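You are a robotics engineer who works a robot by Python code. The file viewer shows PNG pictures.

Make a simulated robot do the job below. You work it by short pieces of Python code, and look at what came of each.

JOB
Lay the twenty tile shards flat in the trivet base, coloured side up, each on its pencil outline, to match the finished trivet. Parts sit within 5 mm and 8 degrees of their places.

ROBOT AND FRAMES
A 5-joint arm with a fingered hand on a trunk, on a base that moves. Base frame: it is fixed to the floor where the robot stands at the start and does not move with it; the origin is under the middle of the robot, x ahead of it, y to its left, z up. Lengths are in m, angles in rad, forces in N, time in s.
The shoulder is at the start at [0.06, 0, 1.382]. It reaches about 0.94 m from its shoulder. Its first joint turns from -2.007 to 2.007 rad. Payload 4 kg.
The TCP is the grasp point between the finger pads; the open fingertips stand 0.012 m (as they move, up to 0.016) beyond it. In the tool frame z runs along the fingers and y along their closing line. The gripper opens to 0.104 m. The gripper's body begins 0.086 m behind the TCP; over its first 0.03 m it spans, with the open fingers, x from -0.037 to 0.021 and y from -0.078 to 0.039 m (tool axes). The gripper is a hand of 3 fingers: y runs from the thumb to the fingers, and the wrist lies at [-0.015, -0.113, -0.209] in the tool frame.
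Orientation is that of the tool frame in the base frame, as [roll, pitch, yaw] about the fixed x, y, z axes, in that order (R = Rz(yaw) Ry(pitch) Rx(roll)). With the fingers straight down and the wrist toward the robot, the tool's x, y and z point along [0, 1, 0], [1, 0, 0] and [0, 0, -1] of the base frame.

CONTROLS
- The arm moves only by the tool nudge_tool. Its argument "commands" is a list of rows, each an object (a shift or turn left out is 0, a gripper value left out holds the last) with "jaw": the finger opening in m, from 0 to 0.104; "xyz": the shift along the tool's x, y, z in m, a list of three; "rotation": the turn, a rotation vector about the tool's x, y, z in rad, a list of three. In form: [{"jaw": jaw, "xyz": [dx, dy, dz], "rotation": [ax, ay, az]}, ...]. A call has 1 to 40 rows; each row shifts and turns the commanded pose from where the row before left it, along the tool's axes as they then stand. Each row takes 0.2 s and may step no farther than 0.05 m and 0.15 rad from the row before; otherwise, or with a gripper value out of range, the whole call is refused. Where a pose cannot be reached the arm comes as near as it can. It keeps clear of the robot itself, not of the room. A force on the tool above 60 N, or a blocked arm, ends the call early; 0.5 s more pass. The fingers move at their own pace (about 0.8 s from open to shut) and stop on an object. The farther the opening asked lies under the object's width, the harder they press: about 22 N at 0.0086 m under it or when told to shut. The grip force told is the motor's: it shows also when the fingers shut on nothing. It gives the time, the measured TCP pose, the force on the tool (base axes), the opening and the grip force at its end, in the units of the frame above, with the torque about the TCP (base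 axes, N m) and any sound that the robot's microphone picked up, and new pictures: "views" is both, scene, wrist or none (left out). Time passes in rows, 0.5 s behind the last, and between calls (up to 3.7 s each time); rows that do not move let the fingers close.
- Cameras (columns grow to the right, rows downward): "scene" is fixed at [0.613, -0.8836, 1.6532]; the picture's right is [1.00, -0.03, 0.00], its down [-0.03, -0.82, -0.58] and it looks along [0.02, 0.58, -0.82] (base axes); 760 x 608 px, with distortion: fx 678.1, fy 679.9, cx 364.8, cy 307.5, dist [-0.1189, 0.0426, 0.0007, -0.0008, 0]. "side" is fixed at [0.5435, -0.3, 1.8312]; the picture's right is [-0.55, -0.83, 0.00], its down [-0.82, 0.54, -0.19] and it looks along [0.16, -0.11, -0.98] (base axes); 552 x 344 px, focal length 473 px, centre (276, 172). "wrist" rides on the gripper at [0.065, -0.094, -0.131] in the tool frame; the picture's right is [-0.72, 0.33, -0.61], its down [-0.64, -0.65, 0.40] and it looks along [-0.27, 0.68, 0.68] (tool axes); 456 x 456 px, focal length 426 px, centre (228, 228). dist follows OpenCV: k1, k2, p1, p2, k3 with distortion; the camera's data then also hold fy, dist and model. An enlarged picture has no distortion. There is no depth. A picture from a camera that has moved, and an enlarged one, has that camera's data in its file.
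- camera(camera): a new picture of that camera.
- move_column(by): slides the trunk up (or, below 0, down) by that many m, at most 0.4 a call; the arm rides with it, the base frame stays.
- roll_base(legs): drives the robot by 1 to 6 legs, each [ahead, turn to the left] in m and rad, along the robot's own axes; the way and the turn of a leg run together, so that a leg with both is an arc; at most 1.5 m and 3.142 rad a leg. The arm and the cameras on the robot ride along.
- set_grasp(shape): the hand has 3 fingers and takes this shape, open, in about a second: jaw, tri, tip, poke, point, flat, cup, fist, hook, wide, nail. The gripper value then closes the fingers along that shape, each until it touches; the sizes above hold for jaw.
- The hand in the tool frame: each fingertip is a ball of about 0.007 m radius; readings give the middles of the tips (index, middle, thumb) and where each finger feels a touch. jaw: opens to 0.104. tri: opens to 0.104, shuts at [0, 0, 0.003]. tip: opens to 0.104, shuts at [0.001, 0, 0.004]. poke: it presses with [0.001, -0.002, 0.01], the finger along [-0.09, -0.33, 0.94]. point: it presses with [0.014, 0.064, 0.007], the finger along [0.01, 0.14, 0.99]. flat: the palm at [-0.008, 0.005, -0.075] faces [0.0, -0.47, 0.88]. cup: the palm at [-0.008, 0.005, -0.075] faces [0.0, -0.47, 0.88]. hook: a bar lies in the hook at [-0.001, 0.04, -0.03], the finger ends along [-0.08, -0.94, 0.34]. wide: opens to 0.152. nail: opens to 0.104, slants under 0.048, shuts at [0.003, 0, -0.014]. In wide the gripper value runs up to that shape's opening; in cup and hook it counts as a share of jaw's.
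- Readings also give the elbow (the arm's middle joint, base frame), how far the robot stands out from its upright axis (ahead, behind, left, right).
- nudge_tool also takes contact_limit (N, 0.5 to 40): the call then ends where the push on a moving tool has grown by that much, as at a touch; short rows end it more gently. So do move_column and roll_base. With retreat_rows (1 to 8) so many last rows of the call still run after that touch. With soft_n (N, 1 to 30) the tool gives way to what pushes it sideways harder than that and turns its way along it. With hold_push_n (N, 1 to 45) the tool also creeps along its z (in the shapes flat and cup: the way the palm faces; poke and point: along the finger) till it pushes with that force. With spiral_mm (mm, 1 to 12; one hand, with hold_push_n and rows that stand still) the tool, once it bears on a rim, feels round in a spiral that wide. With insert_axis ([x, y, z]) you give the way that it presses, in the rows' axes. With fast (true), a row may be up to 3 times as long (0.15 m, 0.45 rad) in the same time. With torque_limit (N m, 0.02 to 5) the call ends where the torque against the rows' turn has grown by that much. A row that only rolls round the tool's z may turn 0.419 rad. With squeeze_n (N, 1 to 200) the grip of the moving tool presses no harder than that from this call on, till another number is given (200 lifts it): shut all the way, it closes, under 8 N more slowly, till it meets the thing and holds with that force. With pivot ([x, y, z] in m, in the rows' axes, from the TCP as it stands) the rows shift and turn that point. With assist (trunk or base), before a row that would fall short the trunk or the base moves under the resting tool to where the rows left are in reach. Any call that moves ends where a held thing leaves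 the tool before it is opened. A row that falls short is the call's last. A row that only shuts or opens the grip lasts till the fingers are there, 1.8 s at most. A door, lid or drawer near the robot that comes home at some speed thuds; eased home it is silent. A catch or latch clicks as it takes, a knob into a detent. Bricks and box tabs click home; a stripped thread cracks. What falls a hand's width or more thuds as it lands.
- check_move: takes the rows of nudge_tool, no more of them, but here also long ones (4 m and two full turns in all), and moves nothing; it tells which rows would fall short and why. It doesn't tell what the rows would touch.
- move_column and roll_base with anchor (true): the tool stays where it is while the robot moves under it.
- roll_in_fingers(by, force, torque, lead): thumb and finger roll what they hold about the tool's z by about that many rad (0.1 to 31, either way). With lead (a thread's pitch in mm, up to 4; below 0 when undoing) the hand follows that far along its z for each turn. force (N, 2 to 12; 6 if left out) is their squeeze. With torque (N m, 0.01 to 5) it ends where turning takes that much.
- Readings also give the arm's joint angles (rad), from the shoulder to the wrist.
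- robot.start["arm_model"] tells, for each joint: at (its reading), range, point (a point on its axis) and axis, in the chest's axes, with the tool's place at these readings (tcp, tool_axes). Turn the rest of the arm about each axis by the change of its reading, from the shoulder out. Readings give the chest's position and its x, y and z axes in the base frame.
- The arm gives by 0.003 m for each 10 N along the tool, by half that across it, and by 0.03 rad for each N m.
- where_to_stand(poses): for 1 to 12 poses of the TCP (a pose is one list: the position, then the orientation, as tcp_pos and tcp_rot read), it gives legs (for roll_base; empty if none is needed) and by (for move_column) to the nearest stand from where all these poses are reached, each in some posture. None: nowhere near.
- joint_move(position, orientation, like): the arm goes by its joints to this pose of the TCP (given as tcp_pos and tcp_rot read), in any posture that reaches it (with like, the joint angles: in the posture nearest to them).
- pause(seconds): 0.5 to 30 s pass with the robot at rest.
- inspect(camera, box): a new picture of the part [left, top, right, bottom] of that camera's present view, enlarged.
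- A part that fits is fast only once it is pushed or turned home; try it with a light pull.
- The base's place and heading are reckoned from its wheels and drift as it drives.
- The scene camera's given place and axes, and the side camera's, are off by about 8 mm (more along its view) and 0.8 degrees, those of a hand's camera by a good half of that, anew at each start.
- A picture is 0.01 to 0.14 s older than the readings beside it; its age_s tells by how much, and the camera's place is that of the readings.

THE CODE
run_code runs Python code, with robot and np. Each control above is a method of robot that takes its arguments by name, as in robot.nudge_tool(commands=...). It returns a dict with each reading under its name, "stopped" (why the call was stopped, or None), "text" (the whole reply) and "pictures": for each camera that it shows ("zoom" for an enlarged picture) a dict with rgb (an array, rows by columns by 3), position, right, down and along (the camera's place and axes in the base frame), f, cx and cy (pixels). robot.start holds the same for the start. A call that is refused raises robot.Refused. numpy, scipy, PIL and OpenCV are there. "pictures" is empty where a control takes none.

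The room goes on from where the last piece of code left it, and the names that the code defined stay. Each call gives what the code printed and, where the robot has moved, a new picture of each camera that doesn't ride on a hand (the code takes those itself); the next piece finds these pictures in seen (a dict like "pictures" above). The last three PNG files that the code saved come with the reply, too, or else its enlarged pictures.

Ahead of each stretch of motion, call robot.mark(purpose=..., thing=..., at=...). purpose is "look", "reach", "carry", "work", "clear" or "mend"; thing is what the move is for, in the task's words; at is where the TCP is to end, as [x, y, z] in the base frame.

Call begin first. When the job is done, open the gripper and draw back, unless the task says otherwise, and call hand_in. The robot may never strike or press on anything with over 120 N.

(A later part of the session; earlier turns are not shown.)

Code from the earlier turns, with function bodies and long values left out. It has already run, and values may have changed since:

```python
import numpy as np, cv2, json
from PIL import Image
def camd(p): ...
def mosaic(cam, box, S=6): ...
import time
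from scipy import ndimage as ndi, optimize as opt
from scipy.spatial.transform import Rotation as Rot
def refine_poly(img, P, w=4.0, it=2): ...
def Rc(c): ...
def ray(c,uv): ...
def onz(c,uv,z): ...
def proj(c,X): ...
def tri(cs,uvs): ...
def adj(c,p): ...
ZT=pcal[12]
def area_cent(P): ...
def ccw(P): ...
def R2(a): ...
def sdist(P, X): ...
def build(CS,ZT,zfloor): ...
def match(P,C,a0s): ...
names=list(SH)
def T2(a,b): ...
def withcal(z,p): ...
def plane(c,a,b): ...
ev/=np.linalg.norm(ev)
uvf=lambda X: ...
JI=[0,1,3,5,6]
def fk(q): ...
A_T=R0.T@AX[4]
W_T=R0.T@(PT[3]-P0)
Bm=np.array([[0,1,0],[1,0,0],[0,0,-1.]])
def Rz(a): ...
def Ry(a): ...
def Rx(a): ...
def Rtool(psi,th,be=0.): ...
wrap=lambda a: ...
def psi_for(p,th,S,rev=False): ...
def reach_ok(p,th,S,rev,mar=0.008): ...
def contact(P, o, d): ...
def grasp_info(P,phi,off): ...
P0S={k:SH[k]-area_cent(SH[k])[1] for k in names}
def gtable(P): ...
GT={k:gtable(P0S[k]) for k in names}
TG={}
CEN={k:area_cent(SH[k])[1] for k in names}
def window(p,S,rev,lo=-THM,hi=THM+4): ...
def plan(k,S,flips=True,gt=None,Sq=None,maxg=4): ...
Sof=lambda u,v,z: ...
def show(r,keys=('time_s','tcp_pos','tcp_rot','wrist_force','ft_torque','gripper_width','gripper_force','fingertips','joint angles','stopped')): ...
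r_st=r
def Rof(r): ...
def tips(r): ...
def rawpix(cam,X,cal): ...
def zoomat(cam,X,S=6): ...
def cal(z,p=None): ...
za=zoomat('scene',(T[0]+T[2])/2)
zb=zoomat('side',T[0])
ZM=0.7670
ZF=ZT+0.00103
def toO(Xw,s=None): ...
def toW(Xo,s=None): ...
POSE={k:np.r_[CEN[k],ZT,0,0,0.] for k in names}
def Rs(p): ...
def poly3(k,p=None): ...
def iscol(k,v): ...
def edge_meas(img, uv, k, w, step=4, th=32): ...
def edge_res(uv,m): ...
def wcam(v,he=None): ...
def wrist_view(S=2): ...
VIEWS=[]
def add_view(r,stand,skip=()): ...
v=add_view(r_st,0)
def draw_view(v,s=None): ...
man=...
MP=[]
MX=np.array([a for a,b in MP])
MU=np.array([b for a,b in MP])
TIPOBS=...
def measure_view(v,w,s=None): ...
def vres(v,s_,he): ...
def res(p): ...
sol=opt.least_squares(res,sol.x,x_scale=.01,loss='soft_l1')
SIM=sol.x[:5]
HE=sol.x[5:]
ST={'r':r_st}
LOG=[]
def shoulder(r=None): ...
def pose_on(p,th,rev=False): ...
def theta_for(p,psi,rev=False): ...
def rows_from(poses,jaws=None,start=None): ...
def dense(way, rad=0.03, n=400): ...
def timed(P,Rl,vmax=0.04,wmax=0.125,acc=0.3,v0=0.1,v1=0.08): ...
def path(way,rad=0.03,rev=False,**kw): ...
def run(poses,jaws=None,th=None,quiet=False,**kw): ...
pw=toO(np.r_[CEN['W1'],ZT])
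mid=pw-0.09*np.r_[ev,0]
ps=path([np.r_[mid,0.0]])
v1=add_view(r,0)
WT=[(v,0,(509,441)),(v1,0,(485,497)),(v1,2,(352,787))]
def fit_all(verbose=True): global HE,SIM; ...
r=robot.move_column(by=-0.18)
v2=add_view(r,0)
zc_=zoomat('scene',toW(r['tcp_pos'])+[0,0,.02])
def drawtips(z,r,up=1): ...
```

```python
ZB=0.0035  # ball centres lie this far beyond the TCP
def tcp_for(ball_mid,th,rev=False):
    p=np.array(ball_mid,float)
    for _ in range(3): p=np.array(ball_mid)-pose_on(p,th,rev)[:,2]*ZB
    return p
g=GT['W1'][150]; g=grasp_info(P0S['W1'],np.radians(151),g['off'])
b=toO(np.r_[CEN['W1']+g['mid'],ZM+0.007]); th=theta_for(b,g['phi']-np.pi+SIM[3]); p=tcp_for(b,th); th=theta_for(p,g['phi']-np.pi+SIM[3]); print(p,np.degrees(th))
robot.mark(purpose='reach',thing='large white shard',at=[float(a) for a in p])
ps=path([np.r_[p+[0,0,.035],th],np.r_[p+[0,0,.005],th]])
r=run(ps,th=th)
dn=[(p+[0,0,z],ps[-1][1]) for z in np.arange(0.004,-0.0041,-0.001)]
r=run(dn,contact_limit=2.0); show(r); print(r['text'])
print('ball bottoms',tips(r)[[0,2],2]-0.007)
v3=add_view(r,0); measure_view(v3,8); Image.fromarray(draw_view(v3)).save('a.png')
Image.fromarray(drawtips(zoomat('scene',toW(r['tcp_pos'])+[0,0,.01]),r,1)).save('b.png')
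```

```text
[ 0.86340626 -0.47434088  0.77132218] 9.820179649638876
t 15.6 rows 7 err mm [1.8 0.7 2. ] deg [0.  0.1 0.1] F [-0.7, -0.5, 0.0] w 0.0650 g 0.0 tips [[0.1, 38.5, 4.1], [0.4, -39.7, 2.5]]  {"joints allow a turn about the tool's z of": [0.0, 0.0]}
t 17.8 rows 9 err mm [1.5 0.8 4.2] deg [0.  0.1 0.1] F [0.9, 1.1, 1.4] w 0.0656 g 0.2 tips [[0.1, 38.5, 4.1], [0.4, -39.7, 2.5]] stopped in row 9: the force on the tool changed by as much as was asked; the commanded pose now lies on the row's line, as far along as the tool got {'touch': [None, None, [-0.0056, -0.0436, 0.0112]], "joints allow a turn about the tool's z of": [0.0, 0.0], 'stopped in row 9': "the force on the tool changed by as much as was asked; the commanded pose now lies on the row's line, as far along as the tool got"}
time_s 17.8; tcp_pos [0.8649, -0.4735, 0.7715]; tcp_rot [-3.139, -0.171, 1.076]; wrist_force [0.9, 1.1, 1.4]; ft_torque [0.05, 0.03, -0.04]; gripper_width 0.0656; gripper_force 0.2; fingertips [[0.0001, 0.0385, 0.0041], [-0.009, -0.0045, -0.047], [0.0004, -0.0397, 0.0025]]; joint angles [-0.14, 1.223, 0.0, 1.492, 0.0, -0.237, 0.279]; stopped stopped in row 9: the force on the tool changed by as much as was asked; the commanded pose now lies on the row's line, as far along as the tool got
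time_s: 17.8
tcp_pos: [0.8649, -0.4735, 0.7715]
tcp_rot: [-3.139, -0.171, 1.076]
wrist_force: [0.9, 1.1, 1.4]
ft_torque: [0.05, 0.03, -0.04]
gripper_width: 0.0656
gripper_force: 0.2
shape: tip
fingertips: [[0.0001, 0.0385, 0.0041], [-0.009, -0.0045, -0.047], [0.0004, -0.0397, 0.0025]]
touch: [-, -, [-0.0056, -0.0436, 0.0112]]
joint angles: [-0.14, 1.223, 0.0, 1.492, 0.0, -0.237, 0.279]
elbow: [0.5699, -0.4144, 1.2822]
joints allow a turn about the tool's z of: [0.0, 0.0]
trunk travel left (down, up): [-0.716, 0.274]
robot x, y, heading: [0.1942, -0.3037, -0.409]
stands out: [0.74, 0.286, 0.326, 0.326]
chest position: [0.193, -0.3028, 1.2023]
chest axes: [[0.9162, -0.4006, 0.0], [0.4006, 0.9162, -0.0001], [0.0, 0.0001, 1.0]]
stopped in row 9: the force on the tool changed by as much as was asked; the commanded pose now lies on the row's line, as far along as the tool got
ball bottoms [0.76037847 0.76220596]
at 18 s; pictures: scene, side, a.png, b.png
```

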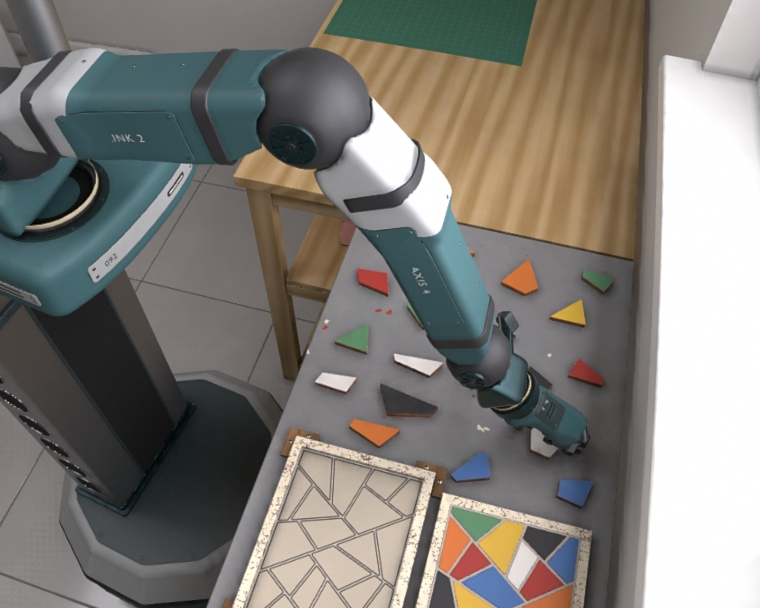

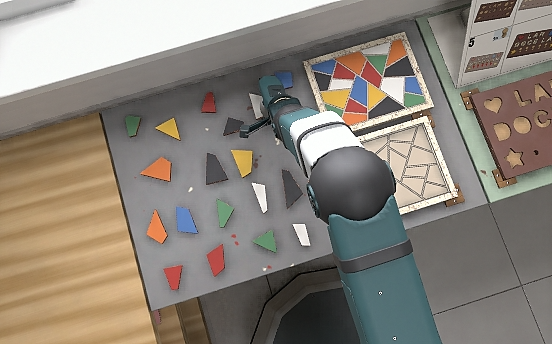

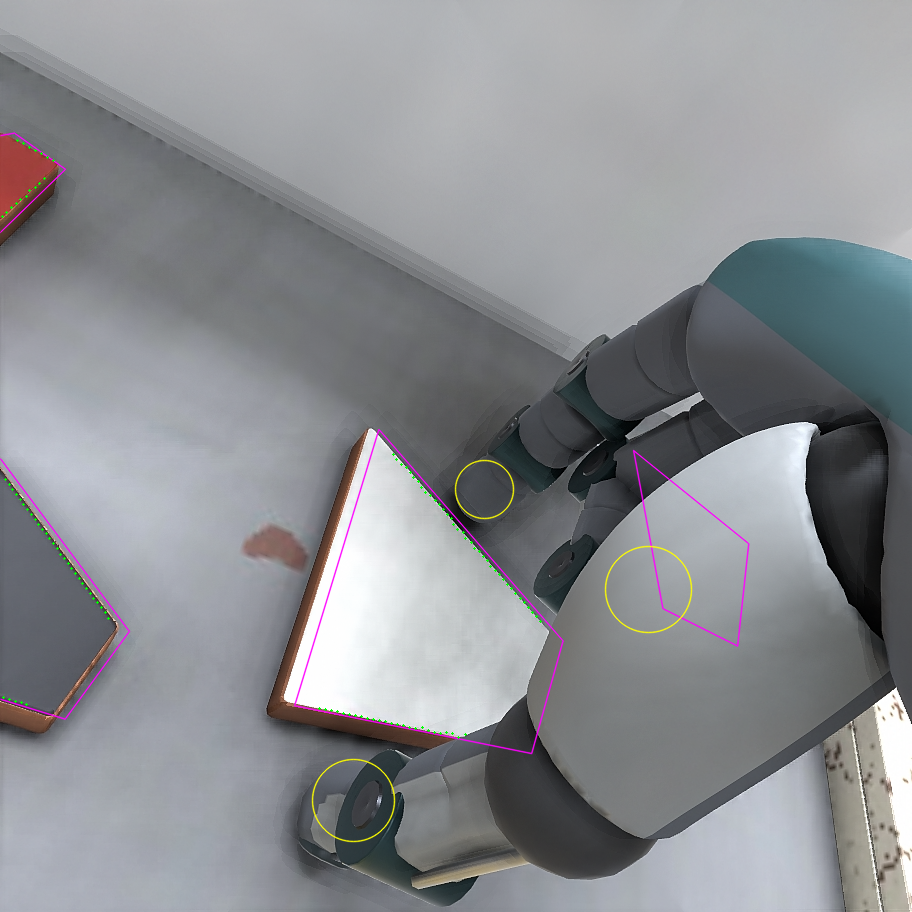

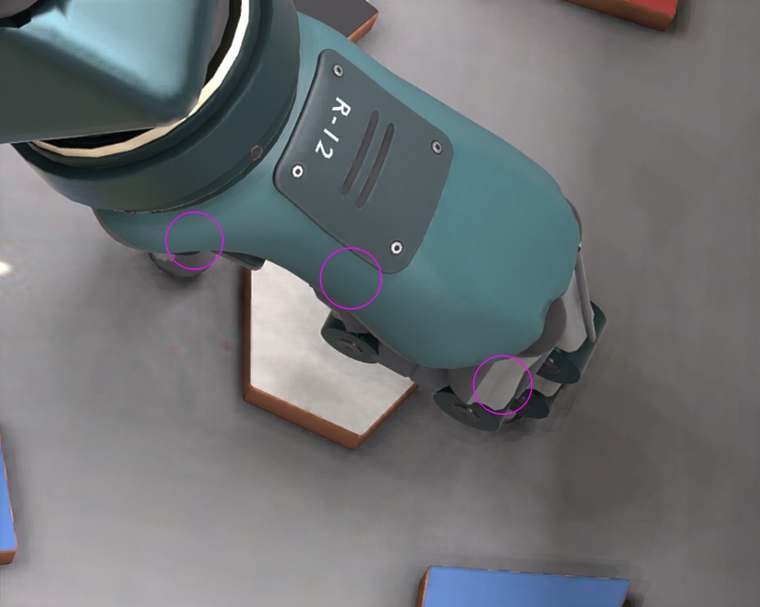

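```python
print('touch z',(np.array(r['tcp_pos'])+Rof(r)@np.array(r['touch'][2])))
ZTOUCH=[0.7596]
WT=[(v,0,(509,441)),(v1,0,(485,497)),(v2,0,(487,492))]
def fit_all(verbose=True):
    global SIM,HE
    def res(p):
        s_,he=p[:5],p[5:11]
        b=np.concatenate([(proj(cal(z),toW(Xo,s_))[0]-uv)/8 for z,Xo,uv,_ in TIPOBS])
        c=np.concatenate([(proj(wcam(v_,he),tips(v_['r'])[i])[0]-uv)/5 for v_,i,uv in WT])
        o=[]
        for j,v_ in enumerate(VIEWS):
            e=p[11+6*j:17+6*j]; o+=[vres(v_,s_,he+e)/2,e[:3]/.0005,e[3:]/.002]
        return np.r_[np.concatenate(o),b,c,he[:3]/.004,he[3:]/.007,s_[4]/.02,(toO([.7,-.4,ZM],s_)[2]-np.mean(ZTOUCH))/.0005]
    sol=opt.least_squares(res,np.r_[SIM,HE,np.zeros(6*len(VIEWS))],x_scale=.01,loss='soft_l1'); SIM=sol.x[:5]; HE=sol.x[5:11]
    if verbose:
        print('SIM',np.round(SIM,4),'HE',np.round(HE,4),'sd',np.round(np.sqrt(np.diag(np.linalg.inv(sol.jac.T@sol.jac)))[:11],4)); print(np.round(sol.fun[-20:],1))
        print(np.round(sol.x[11:].reshape(-1,6)*1e3,1),'mat z',toO([.7,-.4,ZM])[2])
measure_view(v3,16); fit_all(False); measure_view(v3,6); fit_all()
Image.fromarray(draw_view(v3)).save('a.png')
z1=robot.inspect(camera='wrist',box=[130,350,236,456])['pictures']['zoom']['rgb']; z2=robot.inspect(camera='wrist',box=[205,185,311,291])['pictures']['zoom']['rgb']
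Image.fromarray((255*(np.hstack([z1,z2])/255.)**.7).astype(np.uint8)).resize((1368,684),Image.BICUBIC).save('b.png')
for v_ in VIEWS:
    Rt=Rof(v_['r']); print(np.round(Rt.T@(v_['position']-v_['r']['tcp_pos']),4),np.round((Rc(v_)@Rt)[2],4))
```

```text
touch z [ 0.82477921 -0.45597884  0.75962184]
SIM [-0.0032  0.0085 -0.0073  0.0135 -0.0011] HE [-0.0031  0.0001  0.      0.008  -0.0108  0.0025] sd [0.0008 0.0009 0.0005 0.0028 0.0018 0.0008 0.0007 0.0009 0.0023 0.002
 0.0023]
[-0.8 -0.2 -0.3  0.   0.5  0.2  0.9  0.2 -0.6 -0.2 -0.7 -0.2 -0.8  0.
  0.   1.1 -1.5  0.4 -0.1  0.2]
[[ 0.3  0.3 -0.1 -0.5 -0.9  0.6]
 [-0.3 -0.1 -0.  -0.6  2.3  0.4]
 [-0.5 -0.5  0.1  0.5 -1.6 -0.1]
 [ 0.9  0.2  0.   1.4 -0.2 -0.6]] mat z 0.7596932179334906
[ 0.0652 -0.0923 -0.1322] [-0.2683  0.6848  0.6776]
[ 0.0641 -0.0926 -0.1322] [-0.2692  0.6857  0.6765]
[ 0.0646 -0.0942 -0.1325] [-0.2693  0.6842  0.6778]
[ 0.0649 -0.093  -0.1311] [-0.2693  0.6838  0.6781]
at 18 s; pictures: a.png, b.png
```

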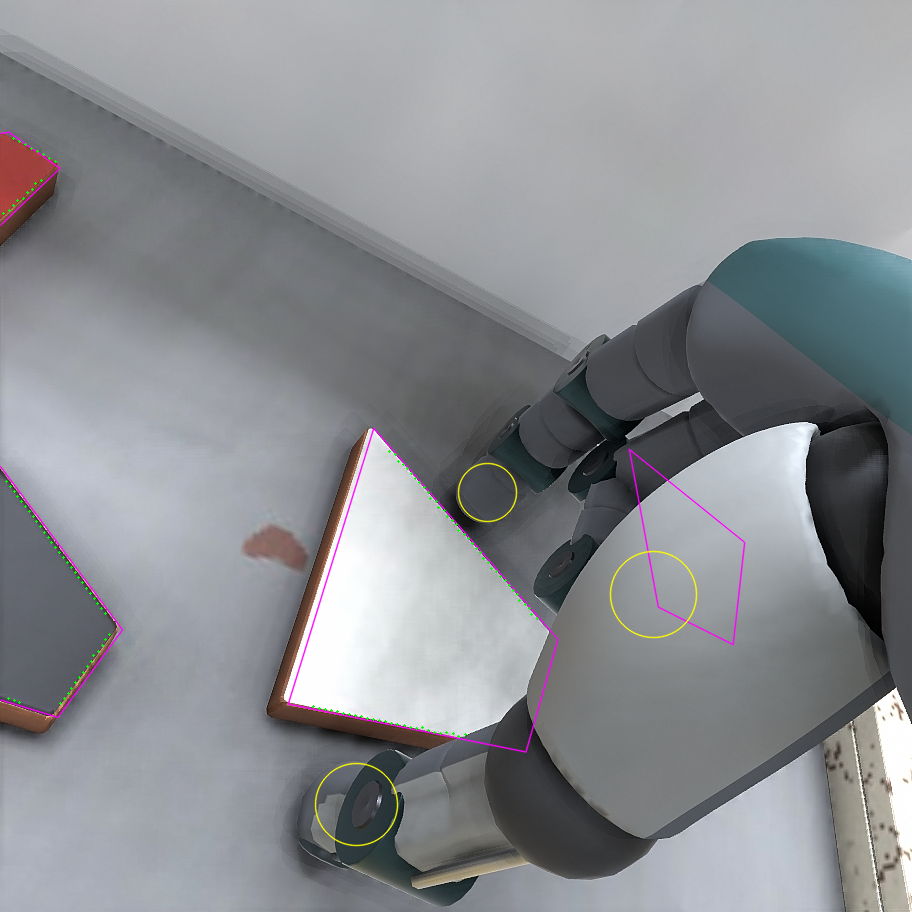

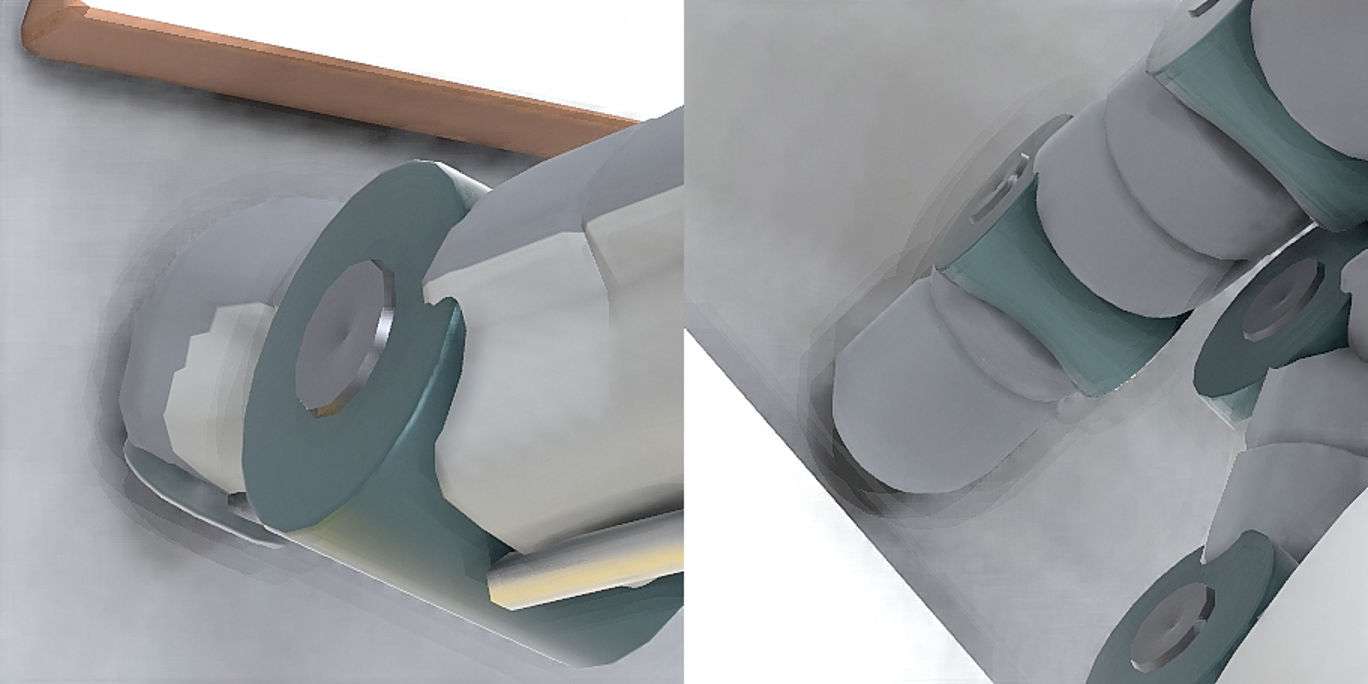

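```python
FK_='fingertips at the last pose, as now bent (base frame)'
def get_cmd(rot=False):
    r_=ST['r']; ft=np.array(r_['fingertips']); R=ST['cmd'][1]; est=[]
    if rot:
        cols=[]
        for ax in range(3):
            e=np.zeros(3); e[ax]=1.0
            a=np.array(robot.check_move(commands=[{'xyz':list(e)}])[FK_]); b=np.array(robot.check_move(commands=[{'xyz':list(-e)}])[FK_]); cols.append((a-b).mean(0)/2)
        U,_,V=np.linalg.svd(np.array(cols).T); R=U@V
    for d in (0,.00025,.0005,.00075):
        sh=np.full(3,d); a=np.array(robot.check_move(commands=[{'xyz':[float(x) for x in R.T@sh]}])[FK_]); est.append(a-sh-ft@R.T)
    return np.mean(est,axis=(0,1)),R,np.mean(est,0)
t0=time.time(); pc,Rcmd,e=get_cmd(); print(time.time()-t0,pc,e,ST['cmd'][0],r['tcp_pos'])
t0=time.time(); pc,Rcmd,e=get_cmd(True); print(time.time()-t0,pc,e,np.degrees(Rot.from_matrix(Rcmd@ST['cmd'][1].T).as_rotvec()))
def fkpose(r_):
    p,R,_=fk(np.array(r_['joint angles'])[JI]); C=np.array(r_['chest axes']).T; return C@p+r_['chest position'],C@R
for (pp,RR),r_ in LOG: print(np.round((fkpose(r_)[0]-r_['tcp_pos'])*1e3,1))
```

```text
0.46431708335876465 [ 0.8643842  -0.47380351  0.77167223] [[ 0.86463357 -0.47375651  0.77189787]
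 [ 0.86461724 -0.47391613  0.77184866]
 [ 0.86390177 -0.47373789  0.77127015]] [ 0.86340626 -0.47434088  0.76732218] [0.8649, -0.4735, 0.7715]
2.913994789123535 [ 0.86438017 -0.47379328  0.7716738 ] [[ 0.86459858 -0.47382363  0.77189326]
 [ 0.86460276 -0.47388483  0.77185368]
 [ 0.86393917 -0.47367137  0.77127446]] [ 0.01033463 -0.01301753  0.11104235]
[1.2 0.6 1.7]
[-0.9  0.4 -0.7]
[ 0.2 -0.5  0.3]
at 18 s; pictures: scene, side
```

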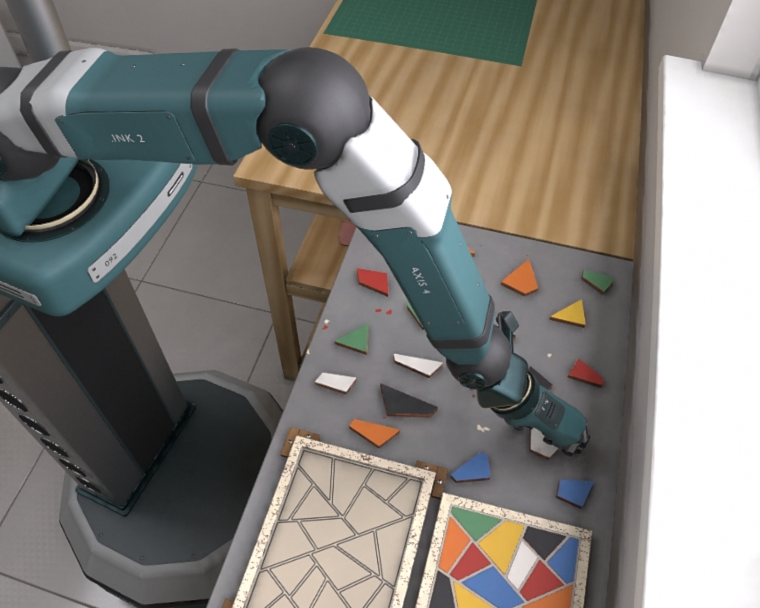

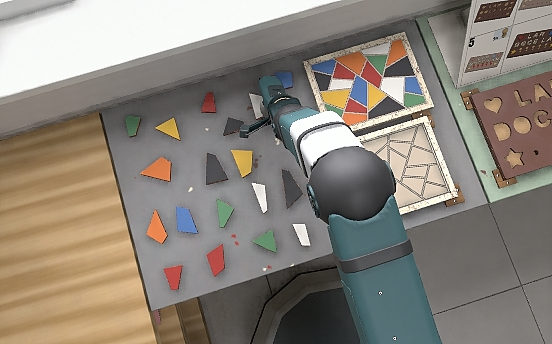

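```python
ST['cmd']=(pc,Rcmd)
robot.mark(purpose='reach',thing='large white shard',at=[float(a) for a in pc])
p1=pc+[-0.0003,0,0.0007]
r=run([(p1,Rcmd),(p1,Rcmd)],jaws=[None,0.0],squeeze_n=5); print(r.get('touch'))
v4=wrist_view(); v4['r']=r; v4['polys']={'W1':poly3('W1'),'K1':poly3('K1'),'R1':poly3('R1')}; measure_view(v4,10); Image.fromarray(draw_view(v4)).save('a.png')
```

```text
t 19.7 rows 2 err mm [ 1.3  0.4 -0.1] deg [ 0.   0.2 -0. ] F [0.4, -1.1, 0.1] w 0.0430 g 4.6 tips [[0.4, 27.6, 3.4], [-0.1, -31.6, 3.3]]  {'touch': [[0.0009, 0.0219, 0.0037], None, [0.0028, -0.0256, 0.0042]], "joints allow a turn about the tool's z of": [0.0, 0.0]}
[[0.0009, 0.0219, 0.0037], None, [0.0028, -0.0256, 0.0042]]
at 20 s; pictures: scene, side, a.png
```

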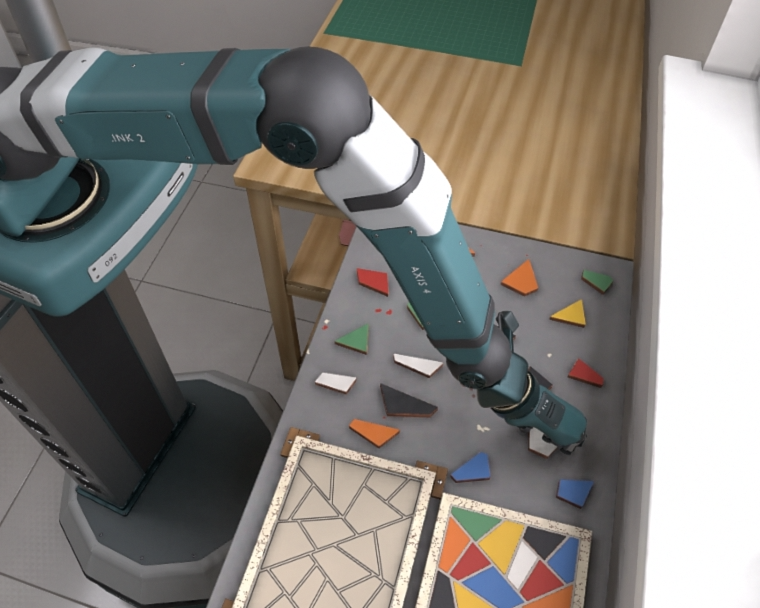

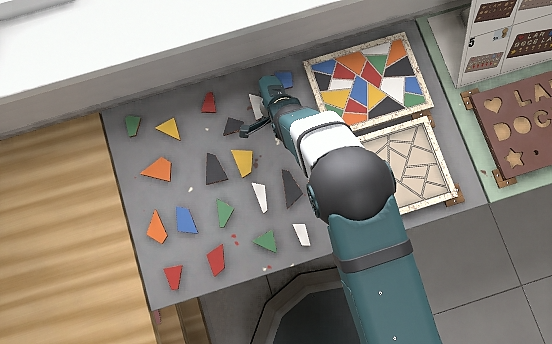

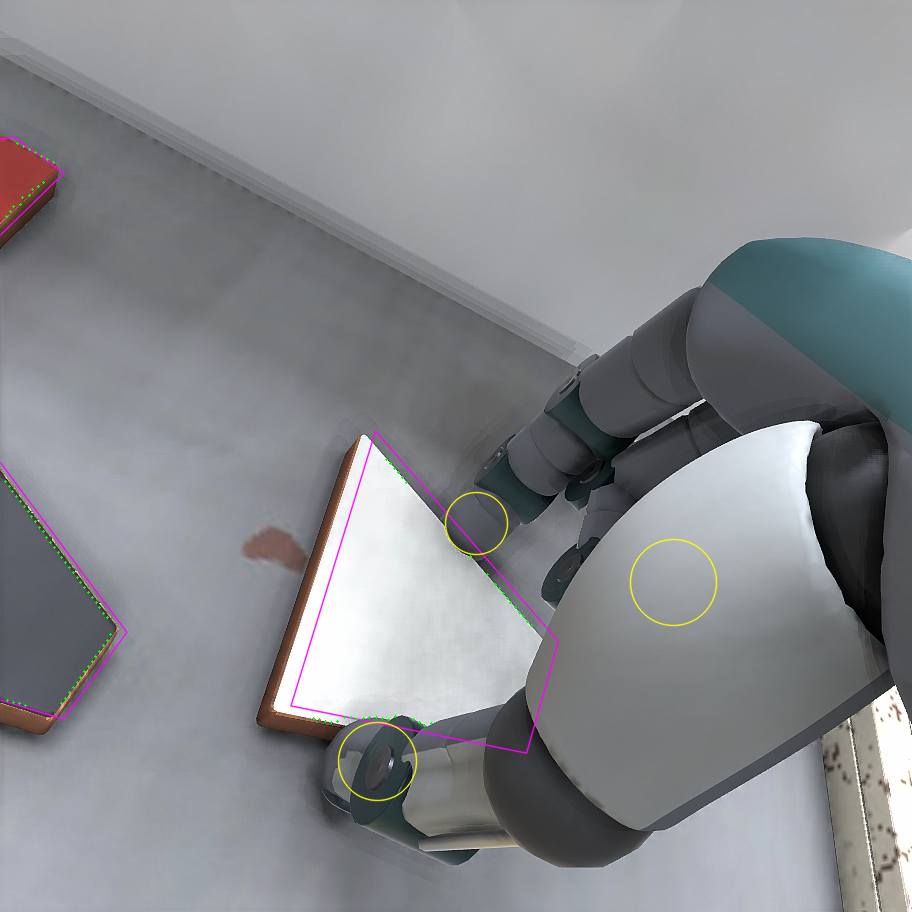

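```python
MNT_p=np.array([0.0648,-0.0935,-0.1315]); 
MNT_R=np.mean([Rc(v_)@Rof(v_['r']) for v_ in VIEWS+[v4]],0); U_,_,V_=np.linalg.svd(MNT_R); MNT_R=U_@V_
def cam_at(v,pose):
    p,R=pose; d={k:v[k] for k in('f','cx','cy')}; d['position']=p+R@MNT_p; d['right'],d['down'],d['along']=MNT_R@R.T; return wcam(d)
def camW(c):
    d=dict(c); d['position']=toW(c['position'])
    for k in('right','down','along'): d[k]=c[k]@Rz(SIM[3])
    return d
def edge_meas(img,uv,k,w,step=4,th=18):
    im=img.astype(np.float32); c=uv.mean(0); out=[]; H,W=im.shape[:2]
    for i in range(len(uv)):
        a,b=uv[i],uv[(i+1)%len(uv)]; d=b-a; l=np.linalg.norm(d)
        if l<10 or l>3000: continue
        d=d/l; n=np.array([d[1],-d[0]]); n=n if n@(a-c)>0 else -n
        ts=np.linspace(.08*l+2,.92*l-2,max(2,int(l*.8/step))); ss=np.arange(-w-6,w+3.01,.5)
        pts=a+ts[:,None,None]*d+ss[None,:,None]*n
        ins=((pts[...,0]>0)&(pts[...,0]<W-1)&(pts[...,1]>0)&(pts[...,1]<H-1)).all(1)
        if not ins.any(): continue
        v=np.mean([np.stack([ndi.map_coordinates(im[...,ch],[pts[...,1]+e*d[1],pts[...,0]+e*d[0]],order=1,mode='nearest') for ch in range(3)],-1) for e in(-1.5,0,1.5)],0)
        cl=iscol(k,v); gr=np.zeros(v.shape[:2]); gr[:,2:-2]=np.linalg.norm(v[:,4:]-v[:,:-4],axis=-1)
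        t_=th*(2 if k[0]=='W' else .8 if k[0]=='K' else 1.2)
        for t,g_,o,c_,vv in zip(ts,gr,ins,cl,v):
            if not o or not c_[:5].all(): continue
            for j in range(8,len(g_)-4):
                if g_[j]>t_ and g_[j]>=g_[j-1] and g_[j]>g_[j+1]:
                    if k[0]=='W' and vv[j+3].mean()>vv[j-5].mean()-15: continue
                    if g_[j:j+6].max()>1.8*g_[j]: continue
                    if c_[:j-4].mean()>.85:
                        e=.5*(g_[j-1]-g_[j+1])/min(g_[j-1]-2*g_[j]+g_[j+1],-1e-6); out.append((i,*(a+t*d+(ss[j]+.5*e)*n)))
                    break
    return np.array(out).reshape(-1,3)
def fit_shard(k,obs,p0,sd=(.02,.02,.0005,.5,.01,.01),ws=(22,12,7,4),prior=None,extra=None):
    # obs: list of (camera in W, image, weight); pose = x y z yaw tiltx tilty
    p=np.array(p0,float); pr=np.array(p0 if prior is None else prior,float); sd=np.array(sd)
    for w in ws:
        ms=[]
        for c,im,_ in obs:
            mmpx=c['f']/((p[:3]-c['position'])@c['along'])/5000   # 1 at 0.2 mm per pixel
            ms.append(edge_meas(im,proj(c,poly3(k,p)),k,max(3,w*mmpx),step=5))
        def res(q):
            P=poly3(k,q); return np.r_[np.concatenate([wt*edge_res(proj(c,P),m) for (c,_,wt),m in zip(obs,ms)]),(q-pr)/sd*2,[] if extra is None else extra(q)]
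        s=opt.least_squares(res,p,x_scale=[.001,.001,.001,.03,.03,.03],loss='soft_l1' if w>8 else 'cauchy',f_scale=max(1.2,w/4)); p=s.x
    n=sum(len(m) for m in ms); rr=s.fun[:n]
    return p,ms,dict(n=n,inl=int((abs(rr)<2).sum()),rms=float(np.round(np.sqrt(np.mean(rr[abs(rr)<2]**2)),2)) if n else 9,sd=np.round(np.sqrt(np.diag(np.linalg.pinv(s.jac.T@s.jac)))*2*np.array([1e3]*3+[57.3]*3),1))
def overlay(c,im,polys,ms=None,col=(255,0,255)):
    im=im.copy()
    for P in polys:
        if ((P-c['position'])@c['along']).min()<.03: continue
        cv2.polylines(im,[(proj(c,P)*16).astype(np.int32)],True,col,1,cv2.LINE_AA,4)
    if ms is not None:
        for m in ms:
            for row in m: cv2.circle(im,(int(round(row[-2])),int(round(row[-1]))),1,(0,200,0),-1)
    return im
def fmt(p): return 'xyz %s yaw %.1f tilt %s'%(np.round(p[:3],4),np.degrees(p[3]),np.round(np.degrees(p[4:]),1))
cw=camW(cam_at(v4,ST['cmd']))
for k in('K1','R1'):
    p_,ms,inf=fit_shard(k,[(cw,v4['rgb'],1)],POSE[k]); print(k,np.round((p_-POSE[k])[:3]*1e3,1),np.degrees(p_[3]),inf)
p_,ms,inf=fit_shard('W1',[(cw,v4['rgb'],1)],POSE['W1']); print('W1',np.round((p_-POSE['W1'])[:3]*1e3,1),fmt(p_),inf)
p2_,ms2,inf=fit_shard('W1',[(cw,v4['rgb'],1)],p_,sd=(.02,.02,.01,.5,.2,.2),ws=(5,4)); print('W1 free',np.round((p2_-POSE['W1'])[:3]*1e3,1),fmt(p2_),inf)
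zc_=zoomat('scene',POSE['W1'][:3]); zs_=zoomat('side',POSE['W1'][:3])
p3_,ms3,inf=fit_shard('W1',[(cal(zc_),zc_['rgb'],1),(cal(zs_),zs_['rgb'],1)],POSE['W1']); print('W1 fixed',np.round((p3_-POSE['W1'])[:3]*1e3,1),fmt(p3_),inf)
tw=toW(ST['cmd'][0]+np.array([r['touch'][0],r['touch'][2]])@ST['cmd'][1].T); print('touch z over mat',(tw[:,2]-ZM)*1e3,'sd to wrist fit',sdist(poly3('W1',p_)[:,:2],tw[:,:2])*1e3,'to fixed fit',sdist(poly3('W1',p3_)[:,:2],tw[:,:2])*1e3)
Image.fromarray(overlay(cw,v4['rgb'],[poly3('W1',p_)],ms)).save('a.png')
TP={k:np.r_[TG[k][1:3],ZF+(ZT-ZM),TG[k][0],0,0] for k in names}
TPOLY={k:poly3(k,TP[k])[:,:2] for k in names}
def pgap(A,B):
    t=np.linspace(0,1,30)[:,None,None]; S_=(A+t*(np.roll(A,-1,0)-A)).reshape(-1,2); S2=(B+t*(np.roll(B,-1,0)-B)).reshape(-1,2)
    return max(sdist(B,S_).min(),sdist(A,S2).min())
print(np.round(sorted(g_*1e3 for i,a in enumerate(names) for b in names[:i] for g_ in [pgap(TPOLY[a],TPOLY[b])] if g_<.005),1))
```

```text
K1 [-0.6  0.3 -0. ] 0.11972819203443152 {'n': 52, 'inl': 52, 'rms': 0.25, 'sd': array([0.2, 0.1, 0.5, 0.4, 0.6, 0.6])}
R1 [-0.5  0.2 -0. ] 0.47227940109656846 {'n': 20, 'inl': 14, 'rms': 0.97, 'sd': array([0.8, 0.6, 0.5, 2.4, 0.6, 0.6])}
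W1 [ 2.1 -0.5 -5.1] xyz [ 0.8727 -0.4837  0.7706] yaw -0.3 tilt [-0.1  0.1] {'n': 110, 'inl': 94, 'rms': 0.45, 'sd': array([0.5, 0.4, 0.7, 0.3, 0.5, 0.6])}
W1 free [ 2.3 -0.4 -4.5] xyz [ 0.8729 -0.4836  0.7712] yaw -0.7 tilt [0.8 1.6] {'n': 107, 'inl': 92, 'rms': 0.41, 'sd': array([0.5, 0.5, 1.1, 0.3, 0.9, 0.9])}
W1 fixed [-1.5  1.9 -0.6] xyz [ 0.8691 -0.4813  0.7751] yaw -0.3 tilt [-0.1 -0.3] {'n': 86, 'inl': 82, 'rms': 0.43, 'sd': array([0.2, 0.1, 0.5, 0.4, 0.6, 1.1])}
touch z over mat [9.20161532 9.02789706] sd to wrist fit [-3.62768154  3.76139584] to fixed fit [ 0.52515582 -0.16746377]
[2.7 3.5 3.6 3.6 3.7 3.7 3.8 3.8 3.8 3.8 3.8 3.8 3.8 3.9 3.9 3.9 3.9 3.9
 3.9 3.9 3.9 4.  4.  4.  4.  4.  4.  4.  4.1 4.1 4.1 4.2 4.2 4.2 4.2 4.2
 4.2 4.2 4.2 4.2 4.3 4.3 4.3 4.3 4.4]
at 20 s; pictures: a.png
```

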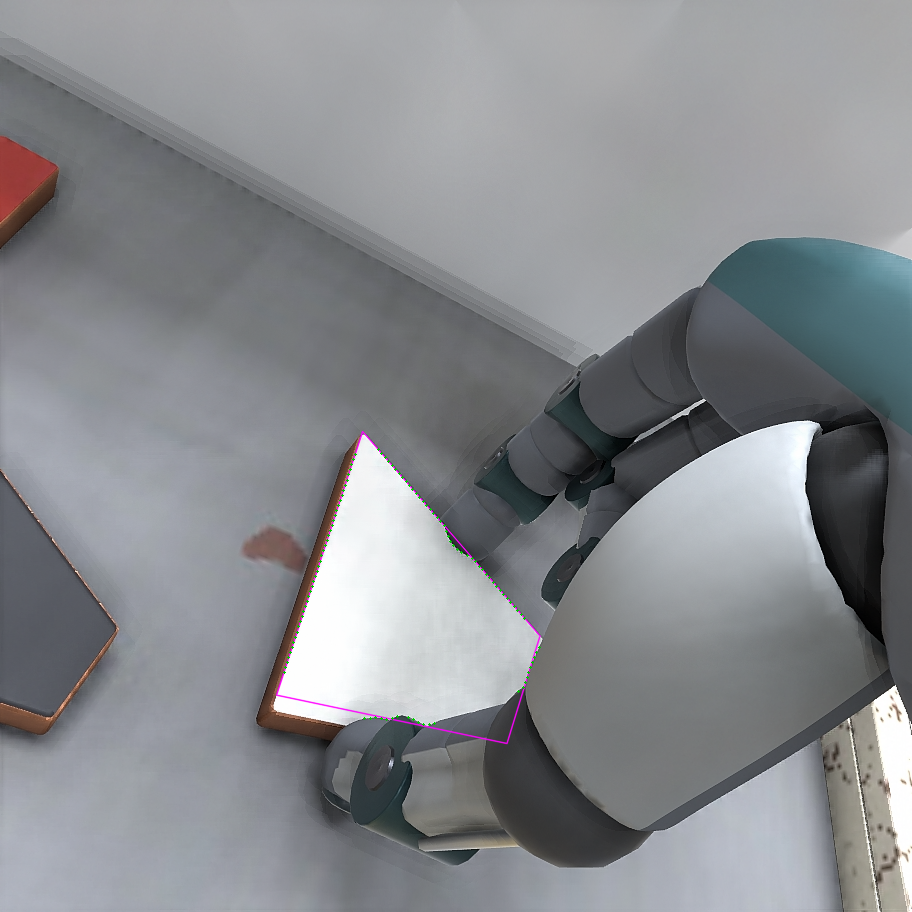

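```python
def hand_mask(v,r_):
    c=cam_at(v,(np.zeros(3),np.eye(3))); ft=np.array(r_['fingertips']); m=np.zeros(v['rgb'].shape[:2],np.uint8); S_=v['rgb'].shape[0]/912
    def ball(X,rad):
        uv=proj(c,X)[0]; rr=c['f']*rad/((X-c['position'])@c['along']); a=np.linspace(0,6.28,20); return uv+rr*np.c_[np.cos(a),np.sin(a)]
    def hull(*ps): cv2.fillConvexPoly(m,cv2.convexHull(np.vstack(ps).astype(np.int32)),1)
    A=lambda l:np.array(l,float)*S_
    hull(A([(912,230),(755,230),(680,285),(680,400),(912,690)])); hull(A([(912,400),(760,410),(630,465),(548,590),(515,690),(560,850),(640,870),(912,690)]))
    hull(A([(560,680),(495,700),(474,770),(500,860),(620,885)]))
    t=ft[2]; hull(ball(t+[0,-.001,0],.0095),ball(t+[0.002,-.006,-.019],.0125),A([(540,690),(560,860)]))
    t=ft[0]; hull(ball(t,.009),ball(t+[.002,.004,-.02],.011),A([(690,280),(710,390),(570,345)]))
    hull(A([(528,590),(560,620),(700,400),(562,470),(545,550)]))
    return m>0
def fit_shard(k,obs,p0,sd=(.02,.02,.0004,.5,.01,.01),ws=(24,14,8,4),prior=None,extra=None):
    # obs: (camera in W, image, mask or None); pose = x y z yaw tiltx tilty
    p=np.array(p0,float); pr=np.array(p0 if prior is None else prior,float); sd=np.array(sd)
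    for w in ws:
        ms=[]
        for c,im,mk in obs:
            mmpx=c['f']/((p[:3]-c['position'])@c['along'])/5000
            m=edge_meas(im,proj(c,poly3(k,p)),k,max(3,w*mmpx),step=5)
            if mk is not None and len(m): m=m[~mk[m[:,2].astype(int),m[:,1].astype(int)]]
            ms.append(m)
        ed=lambda q:np.concatenate([edge_res(proj(c,poly3(k,q)),m) for (c,_,_),m in zip(obs,ms)])
        wt=np.ones(sum(len(m) for m in ms))
        for it in range(5):
            s=opt.least_squares(lambda q:np.r_[ed(q)*wt/2,(q-pr)/sd,[] if extra is None else extra(q)],p,x_scale=[.001,.001,.001,.03,.03,.03],max_nfev=8); p=s.x
            wt=1/np.sqrt(1+(ed(p)/max(1.,w/5))**2)
    rr=ed(p); n=len(rr); ok=abs(rr)<2
    per=np.bincount(np.concatenate([m[:,0] for m in ms]).astype(int)[ok],minlength=len(P0S[k]))
    return p,ms,dict(n=n,inl=per.tolist(),rms=float(np.round(np.sqrt(np.mean(rr[ok]**2)),2)) if ok.any() else 9,sd=np.round(np.sqrt(np.diag(np.linalg.pinv(s.jac.T@s.jac)))*np.array([1e3]*3+[57.3]*3),1).tolist())
def show_mask(im,mk):
    im=im.copy(); cv2.drawContours(im,cv2.findContours(mk.astype(np.uint8),cv2.RETR_LIST,cv2.CHAIN_APPROX_NONE)[0],-1,(255,255,0),1); return im
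mk=hand_mask(v4,r)
p_,ms,inf=fit_shard('W1',[(cw,v4['rgb'],mk)],POSE['W1']); print('W1',np.round((p_-POSE['W1'])[:3]*1e3,1),fmt(p_),inf)
p2_,ms2,inf=fit_shard('W1',[(cw,v4['rgb'],mk)],p_,sd=(.02,.02,.01,.5,.2,.2),ws=(5,4)); print('W1 free',np.round((p2_-POSE['W1'])[:3]*1e3,1),fmt(p2_),inf)
print(sdist(poly3('W1',p_)[:,:2],tw[:,:2])*1e3)
Image.fromarray(show_mask(overlay(cw,v4['rgb'],[poly3('W1',p_)],ms),mk)).save('a.png')
```

```text
W1 [-2.1  2.2  0.2] xyz [ 0.8685 -0.481   0.776 ] yaw -0.1 tilt [-0.4 -0.4] {'n': 89, 'inl': [10, 0, 33, 46], 'rms': 0.16, 'sd': [0.2, 0.2, 0.4, 0.2, 0.4, 0.4]}
W1 free [-2.3  2.4  0.6] xyz [ 0.8683 -0.4808  0.7764] yaw -0.1 tilt [-0.4 -0.3] {'n': 87, 'inl': [9, 0, 32, 46], 'rms': 0.11, 'sd': [3.0, 2.7, 6.3, 1.1, 2.6, 3.9]}
[ 1.23189153 -0.87253595]
at 20 s; pictures: a.png
```

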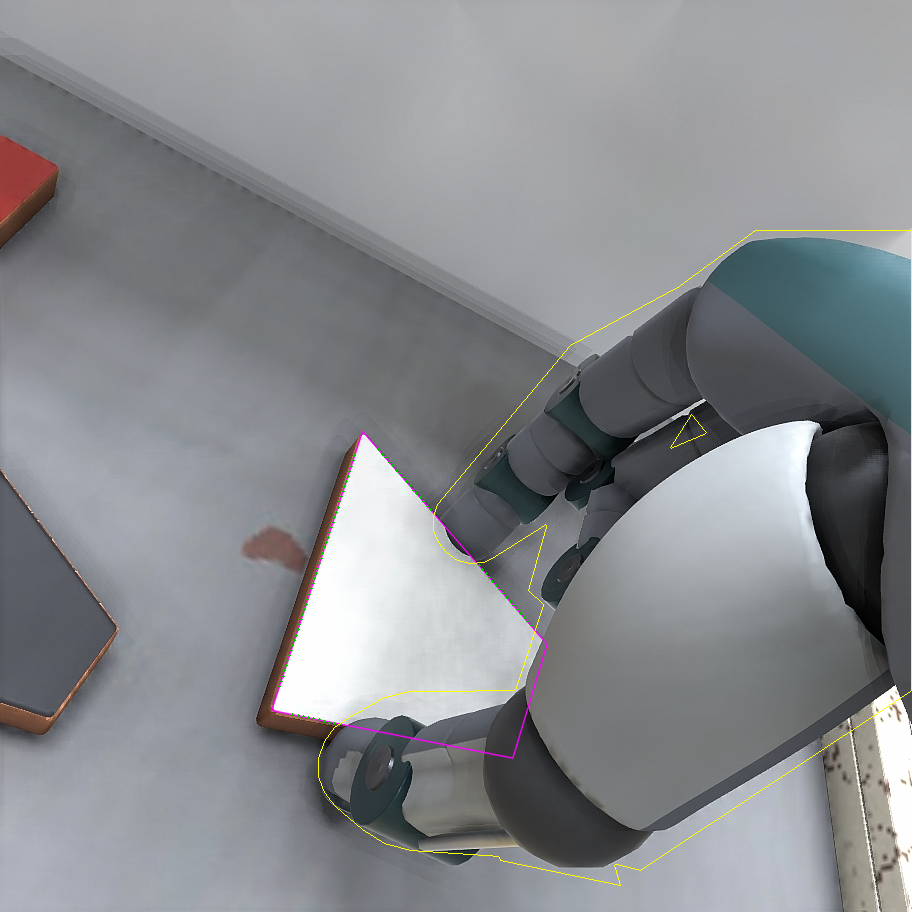

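```python
THK=ZT-ZM
def pose_on(p,th,rev=False,be=0.):
    S=shoulder(); p=np.array(p); R_=Rtool(0,th,be); a=R_@A_T; off=np.arctan2(a[1],a[0]); w0=R_@W_T; r_=np.pi if rev else 0
    al=np.arctan2(p[1]-S[1],p[0]-S[0]); lat=(R2(r_-off)@w0[:2])[1]
    al+=np.arcsin(lat/np.hypot(p[1]-S[1],p[0]-S[0]))
    return Rz(al-off+r_)@R_
print(np.degrees(Rot.from_matrix(pose_on(p1,ST['th']).T@Rcmd).magnitude()), np.degrees(Rot.from_matrix(pose_on(p1,.6).T@Rtool(psi_for(p1,.6,shoulder())[0],.6)).magnitude()))
def inhand(pw,pose):
    p,R=pose; return R.T@(toO(pw[:3])-p), R.T@Rz(SIM[3])@Rs(pw)
def shard_at(ih,pose):
    p,R=pose; Rw=Rz(-SIM[3])@R@ih[1]; n=Rw[:,2]; ax=np.cross([0,0,1],n); s_=np.linalg.norm(ax); tv=ax/max(s_,1e-12)*np.arctan2(s_,n[2])
    Ry_=Rot.from_rotvec(-tv).as_matrix()@Rw; return np.r_[toW(p+R@ih[0]),np.arctan2(Ry_[1,0],Ry_[0,0]),tv[:2]]
def lowest(k,pw): return (poly3(k,pw)-Rs(pw)[:,2]*THK)[:,2].min()
def solve_place(k,ih,dz,goal=None,th0=None,wt=0.7,rev=False):
    goal=TP[k] if goal is None else goal
    def res(x):
        s_=shard_at(ih,(x[:3],pose_on(x[:3],x[3],rev,x[4])))
        return np.r_[(s_[:2]-goal[:2])*1e4,(lowest(k,s_)-(goal[2]-THK)-dz)*1e4,wrap(s_[3]-goal[3])*57.3,s_[4:]*57.3*wt,x[4]*57.3*1.0]
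    s=opt.least_squares(res,np.r_[toO(goal[:3]),ST['th'] if th0 is None else th0,0],x_scale=[.01,.01,.01,.1,.1]); x=s.x
    return x,shard_at(ih,(x[:3],pose_on(x[:3],x[3],rev,x[4])))
ST['be']=0.
def dense(way,rad=0.03):
    way=np.array(way,float); pts=[way[0]]
    ln=lambda d:max(1e-9,np.sqrt(d[:3]@d[:3]+(0.06*d[3])**2))
    for i in range(1,len(way)-1):
        a,b,c=way[i-1],way[i],way[i+1]; la,lc=ln(a-b),ln(c-b)
        s0=b+(a-b)*min(rad/la,.5 if i>1 else .6); s1=b+(c-b)*min(rad/lc,.5 if i<len(way)-2 else .6)
        pts+=list(np.linspace(pts[-1],s0,40)[1:])
        for t in np.linspace(0,1,30)[1:]: pts.append((1-t)**2*s0+2*t*(1-t)*b+t*t*s1)
    pts+=list(np.linspace(pts[-1],way[-1],60)[1:]); return np.array(pts)
def path(way,rad=0.03,rev=False,**kw):
    p,R=ST['cmd']; way=[np.r_[w_,0.] if len(w_)==4 else np.array(w_,float) for w_ in way]
    D=dense([np.r_[p,ST['th'],ST['be']]]+way,rad)
    Rl=[pose_on(d[:3],d[3],rev,d[4]) for d in D]
    e=Rot.from_matrix(Rl[0].T@R).as_rotvec()
    Rl=[a@Rot.from_rotvec(e*max(0,1-i/30)).as_matrix() for i,a in enumerate(Rl)]
    return timed(D[:,:3],Rl,**kw)
def run(poses,jaws=None,end=None,quiet=False,**kw):
    rows=rows_from(poses,jaws); r=robot.nudge_tool(commands=rows,**kw)
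    ST['r']=r; ST['cmd']=poses[-1]
    if end is not None: ST['th']=end[3]; ST['be']=end[4] if len(end)>4 else 0.
    e=np.array(r['tcp_pos'])-poses[-1][0]; er=Rot.from_matrix(Rof(r)@poses[-1][1].T).as_rotvec()
    LOG.append((poses[-1],{k:v for k,v in r.items() if k!='pictures'}))
    ex={k:r[k] for k in r if k not in robot.start and k!='touch' and not k.startswith('joints allow') and not k.startswith('stopped in')}
    mm=lambda l:[None if a is None else np.round(np.array(a)*1e3,1).tolist() for a in l]
    print('t %.1f n%d err'%(r['time_s'],len(rows)),np.round(e*1e3,1),np.round(np.degrees(er),1),'F',r['wrist_force'],'w %.4f g %.1f'%(r['gripper_width'],r['gripper_force']),'tips',mm(r['fingertips'][::2]),('touch %s'%mm(r['touch']) if r.get('touch') else ''),r['stopped'] or '',ex or '')
    if r['stopped'] or np.linalg.norm(e)>.003:
        pc,Rc_,_=get_cmd(True); ST['cmd']=(pc,Rc_); resync()
    return r
def resync():
    R=ST['cmd'][1]; y=R[:,1]; psi=np.arctan2(y[1],y[0]); M=(Rz(psi)@Bm).T@R
    ST['be']=np.arctan2(M[2,1],M[1,1]); ST['th']=np.arctan2(M[0,2],M[0,0])
def go(way,jaws=None,rad=0.03,vk={},**kw):
    ps=path(way,rad,**vk)
    if jaws is not None and np.isscalar(jaws): jaws=[jaws]+[None]*(len(ps)-1)
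    return run(ps,jaws,end=way[-1],**kw)
def up(x,dz): x=np.array(x,float); x[2]+=dz; return x
def here(): return np.r_[ST['cmd'][0],ST['th'],ST['be']]
def atz(x,z): x=np.array(x,float); x[2]=z; return x
pw=p3_.copy(); pw[2]=ZT; pw[4:]=0
IH=inhand(pw,ST['cmd']); x,s_=solve_place('W1',IH,0.012); print(x,fmt(s_),fmt(TP['W1']))
robot.mark(purpose='carry',thing='large white shard',at=[float(a) for a in up(x,-.012)[:3]])
r=go([atz(here(),0.815),atz(x,0.818),x],vk=dict(vmax=0.035))
def look_w():
    v=wrist_view(); v['r']=ST['r']; v['cmd']=ST['cmd']; v['c']=camW(cam_at(v,ST['cmd'])); v['mk']=hand_mask(v,ST['r']); return v
v5=look_w(); pe=shard_at(IH,ST['cmd'])
p_,ms,inf=fit_shard('W1',[(v5['c'],v5['rgb'],v5['mk'])],pe,sd=(.005,.005,.001,.1,.05,.05),ws=(12,6,4)); print(fmt(pe),'\n',fmt(p_),inf)
im=overlay(v5['c'],v5['rgb'],[np.c_[TPOLY[k],np.full(len(TPOLY[k]),ZF)] for k in names],col=(0,160,255)); Image.fromarray(overlay(v5['c'],im,[poly3('W1',p_)],ms)).save('a.png')
```

```text
0.05804656151921218 0.0010614612646332418
[ 6.12701697e-01 -5.82101787e-01  7.94482134e-01  1.61298133e-01
 -7.50152890e-04] xyz [ 0.6173 -0.5874  0.7979] yaw -22.1 tilt [-0.4  0.4] xyz [ 0.6173 -0.5874  0.7856] yaw -21.8 tilt [0. 0.]
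t 22.8 n13 err [ 0.9  1.1 -1. ] [0.1 0.  0.1] F [-0.2, -0.3, -0.6] w 0.0413 g 4.8 tips [[0.4, 27.6, 3.4], [-1.4, -31.7, 3.5]] touch [[1.2, 22.3, 3.6], None, [0.1, -26.2, 5.1]]  
xyz [ 0.6173 -0.5874  0.7979] yaw -22.1 tilt [-0.4  0.4] 
 xyz [ 0.6164 -0.5866  0.798 ] yaw -20.8 tilt [-3.   0.7] {'n': 88, 'inl': [10, 0, 31, 47], 'rms': 0.15, 'sd': [0.3, 0.5, 1.0, 0.3, 0.7, 0.6]}
at 23 s; pictures: scene, side, a.png
```

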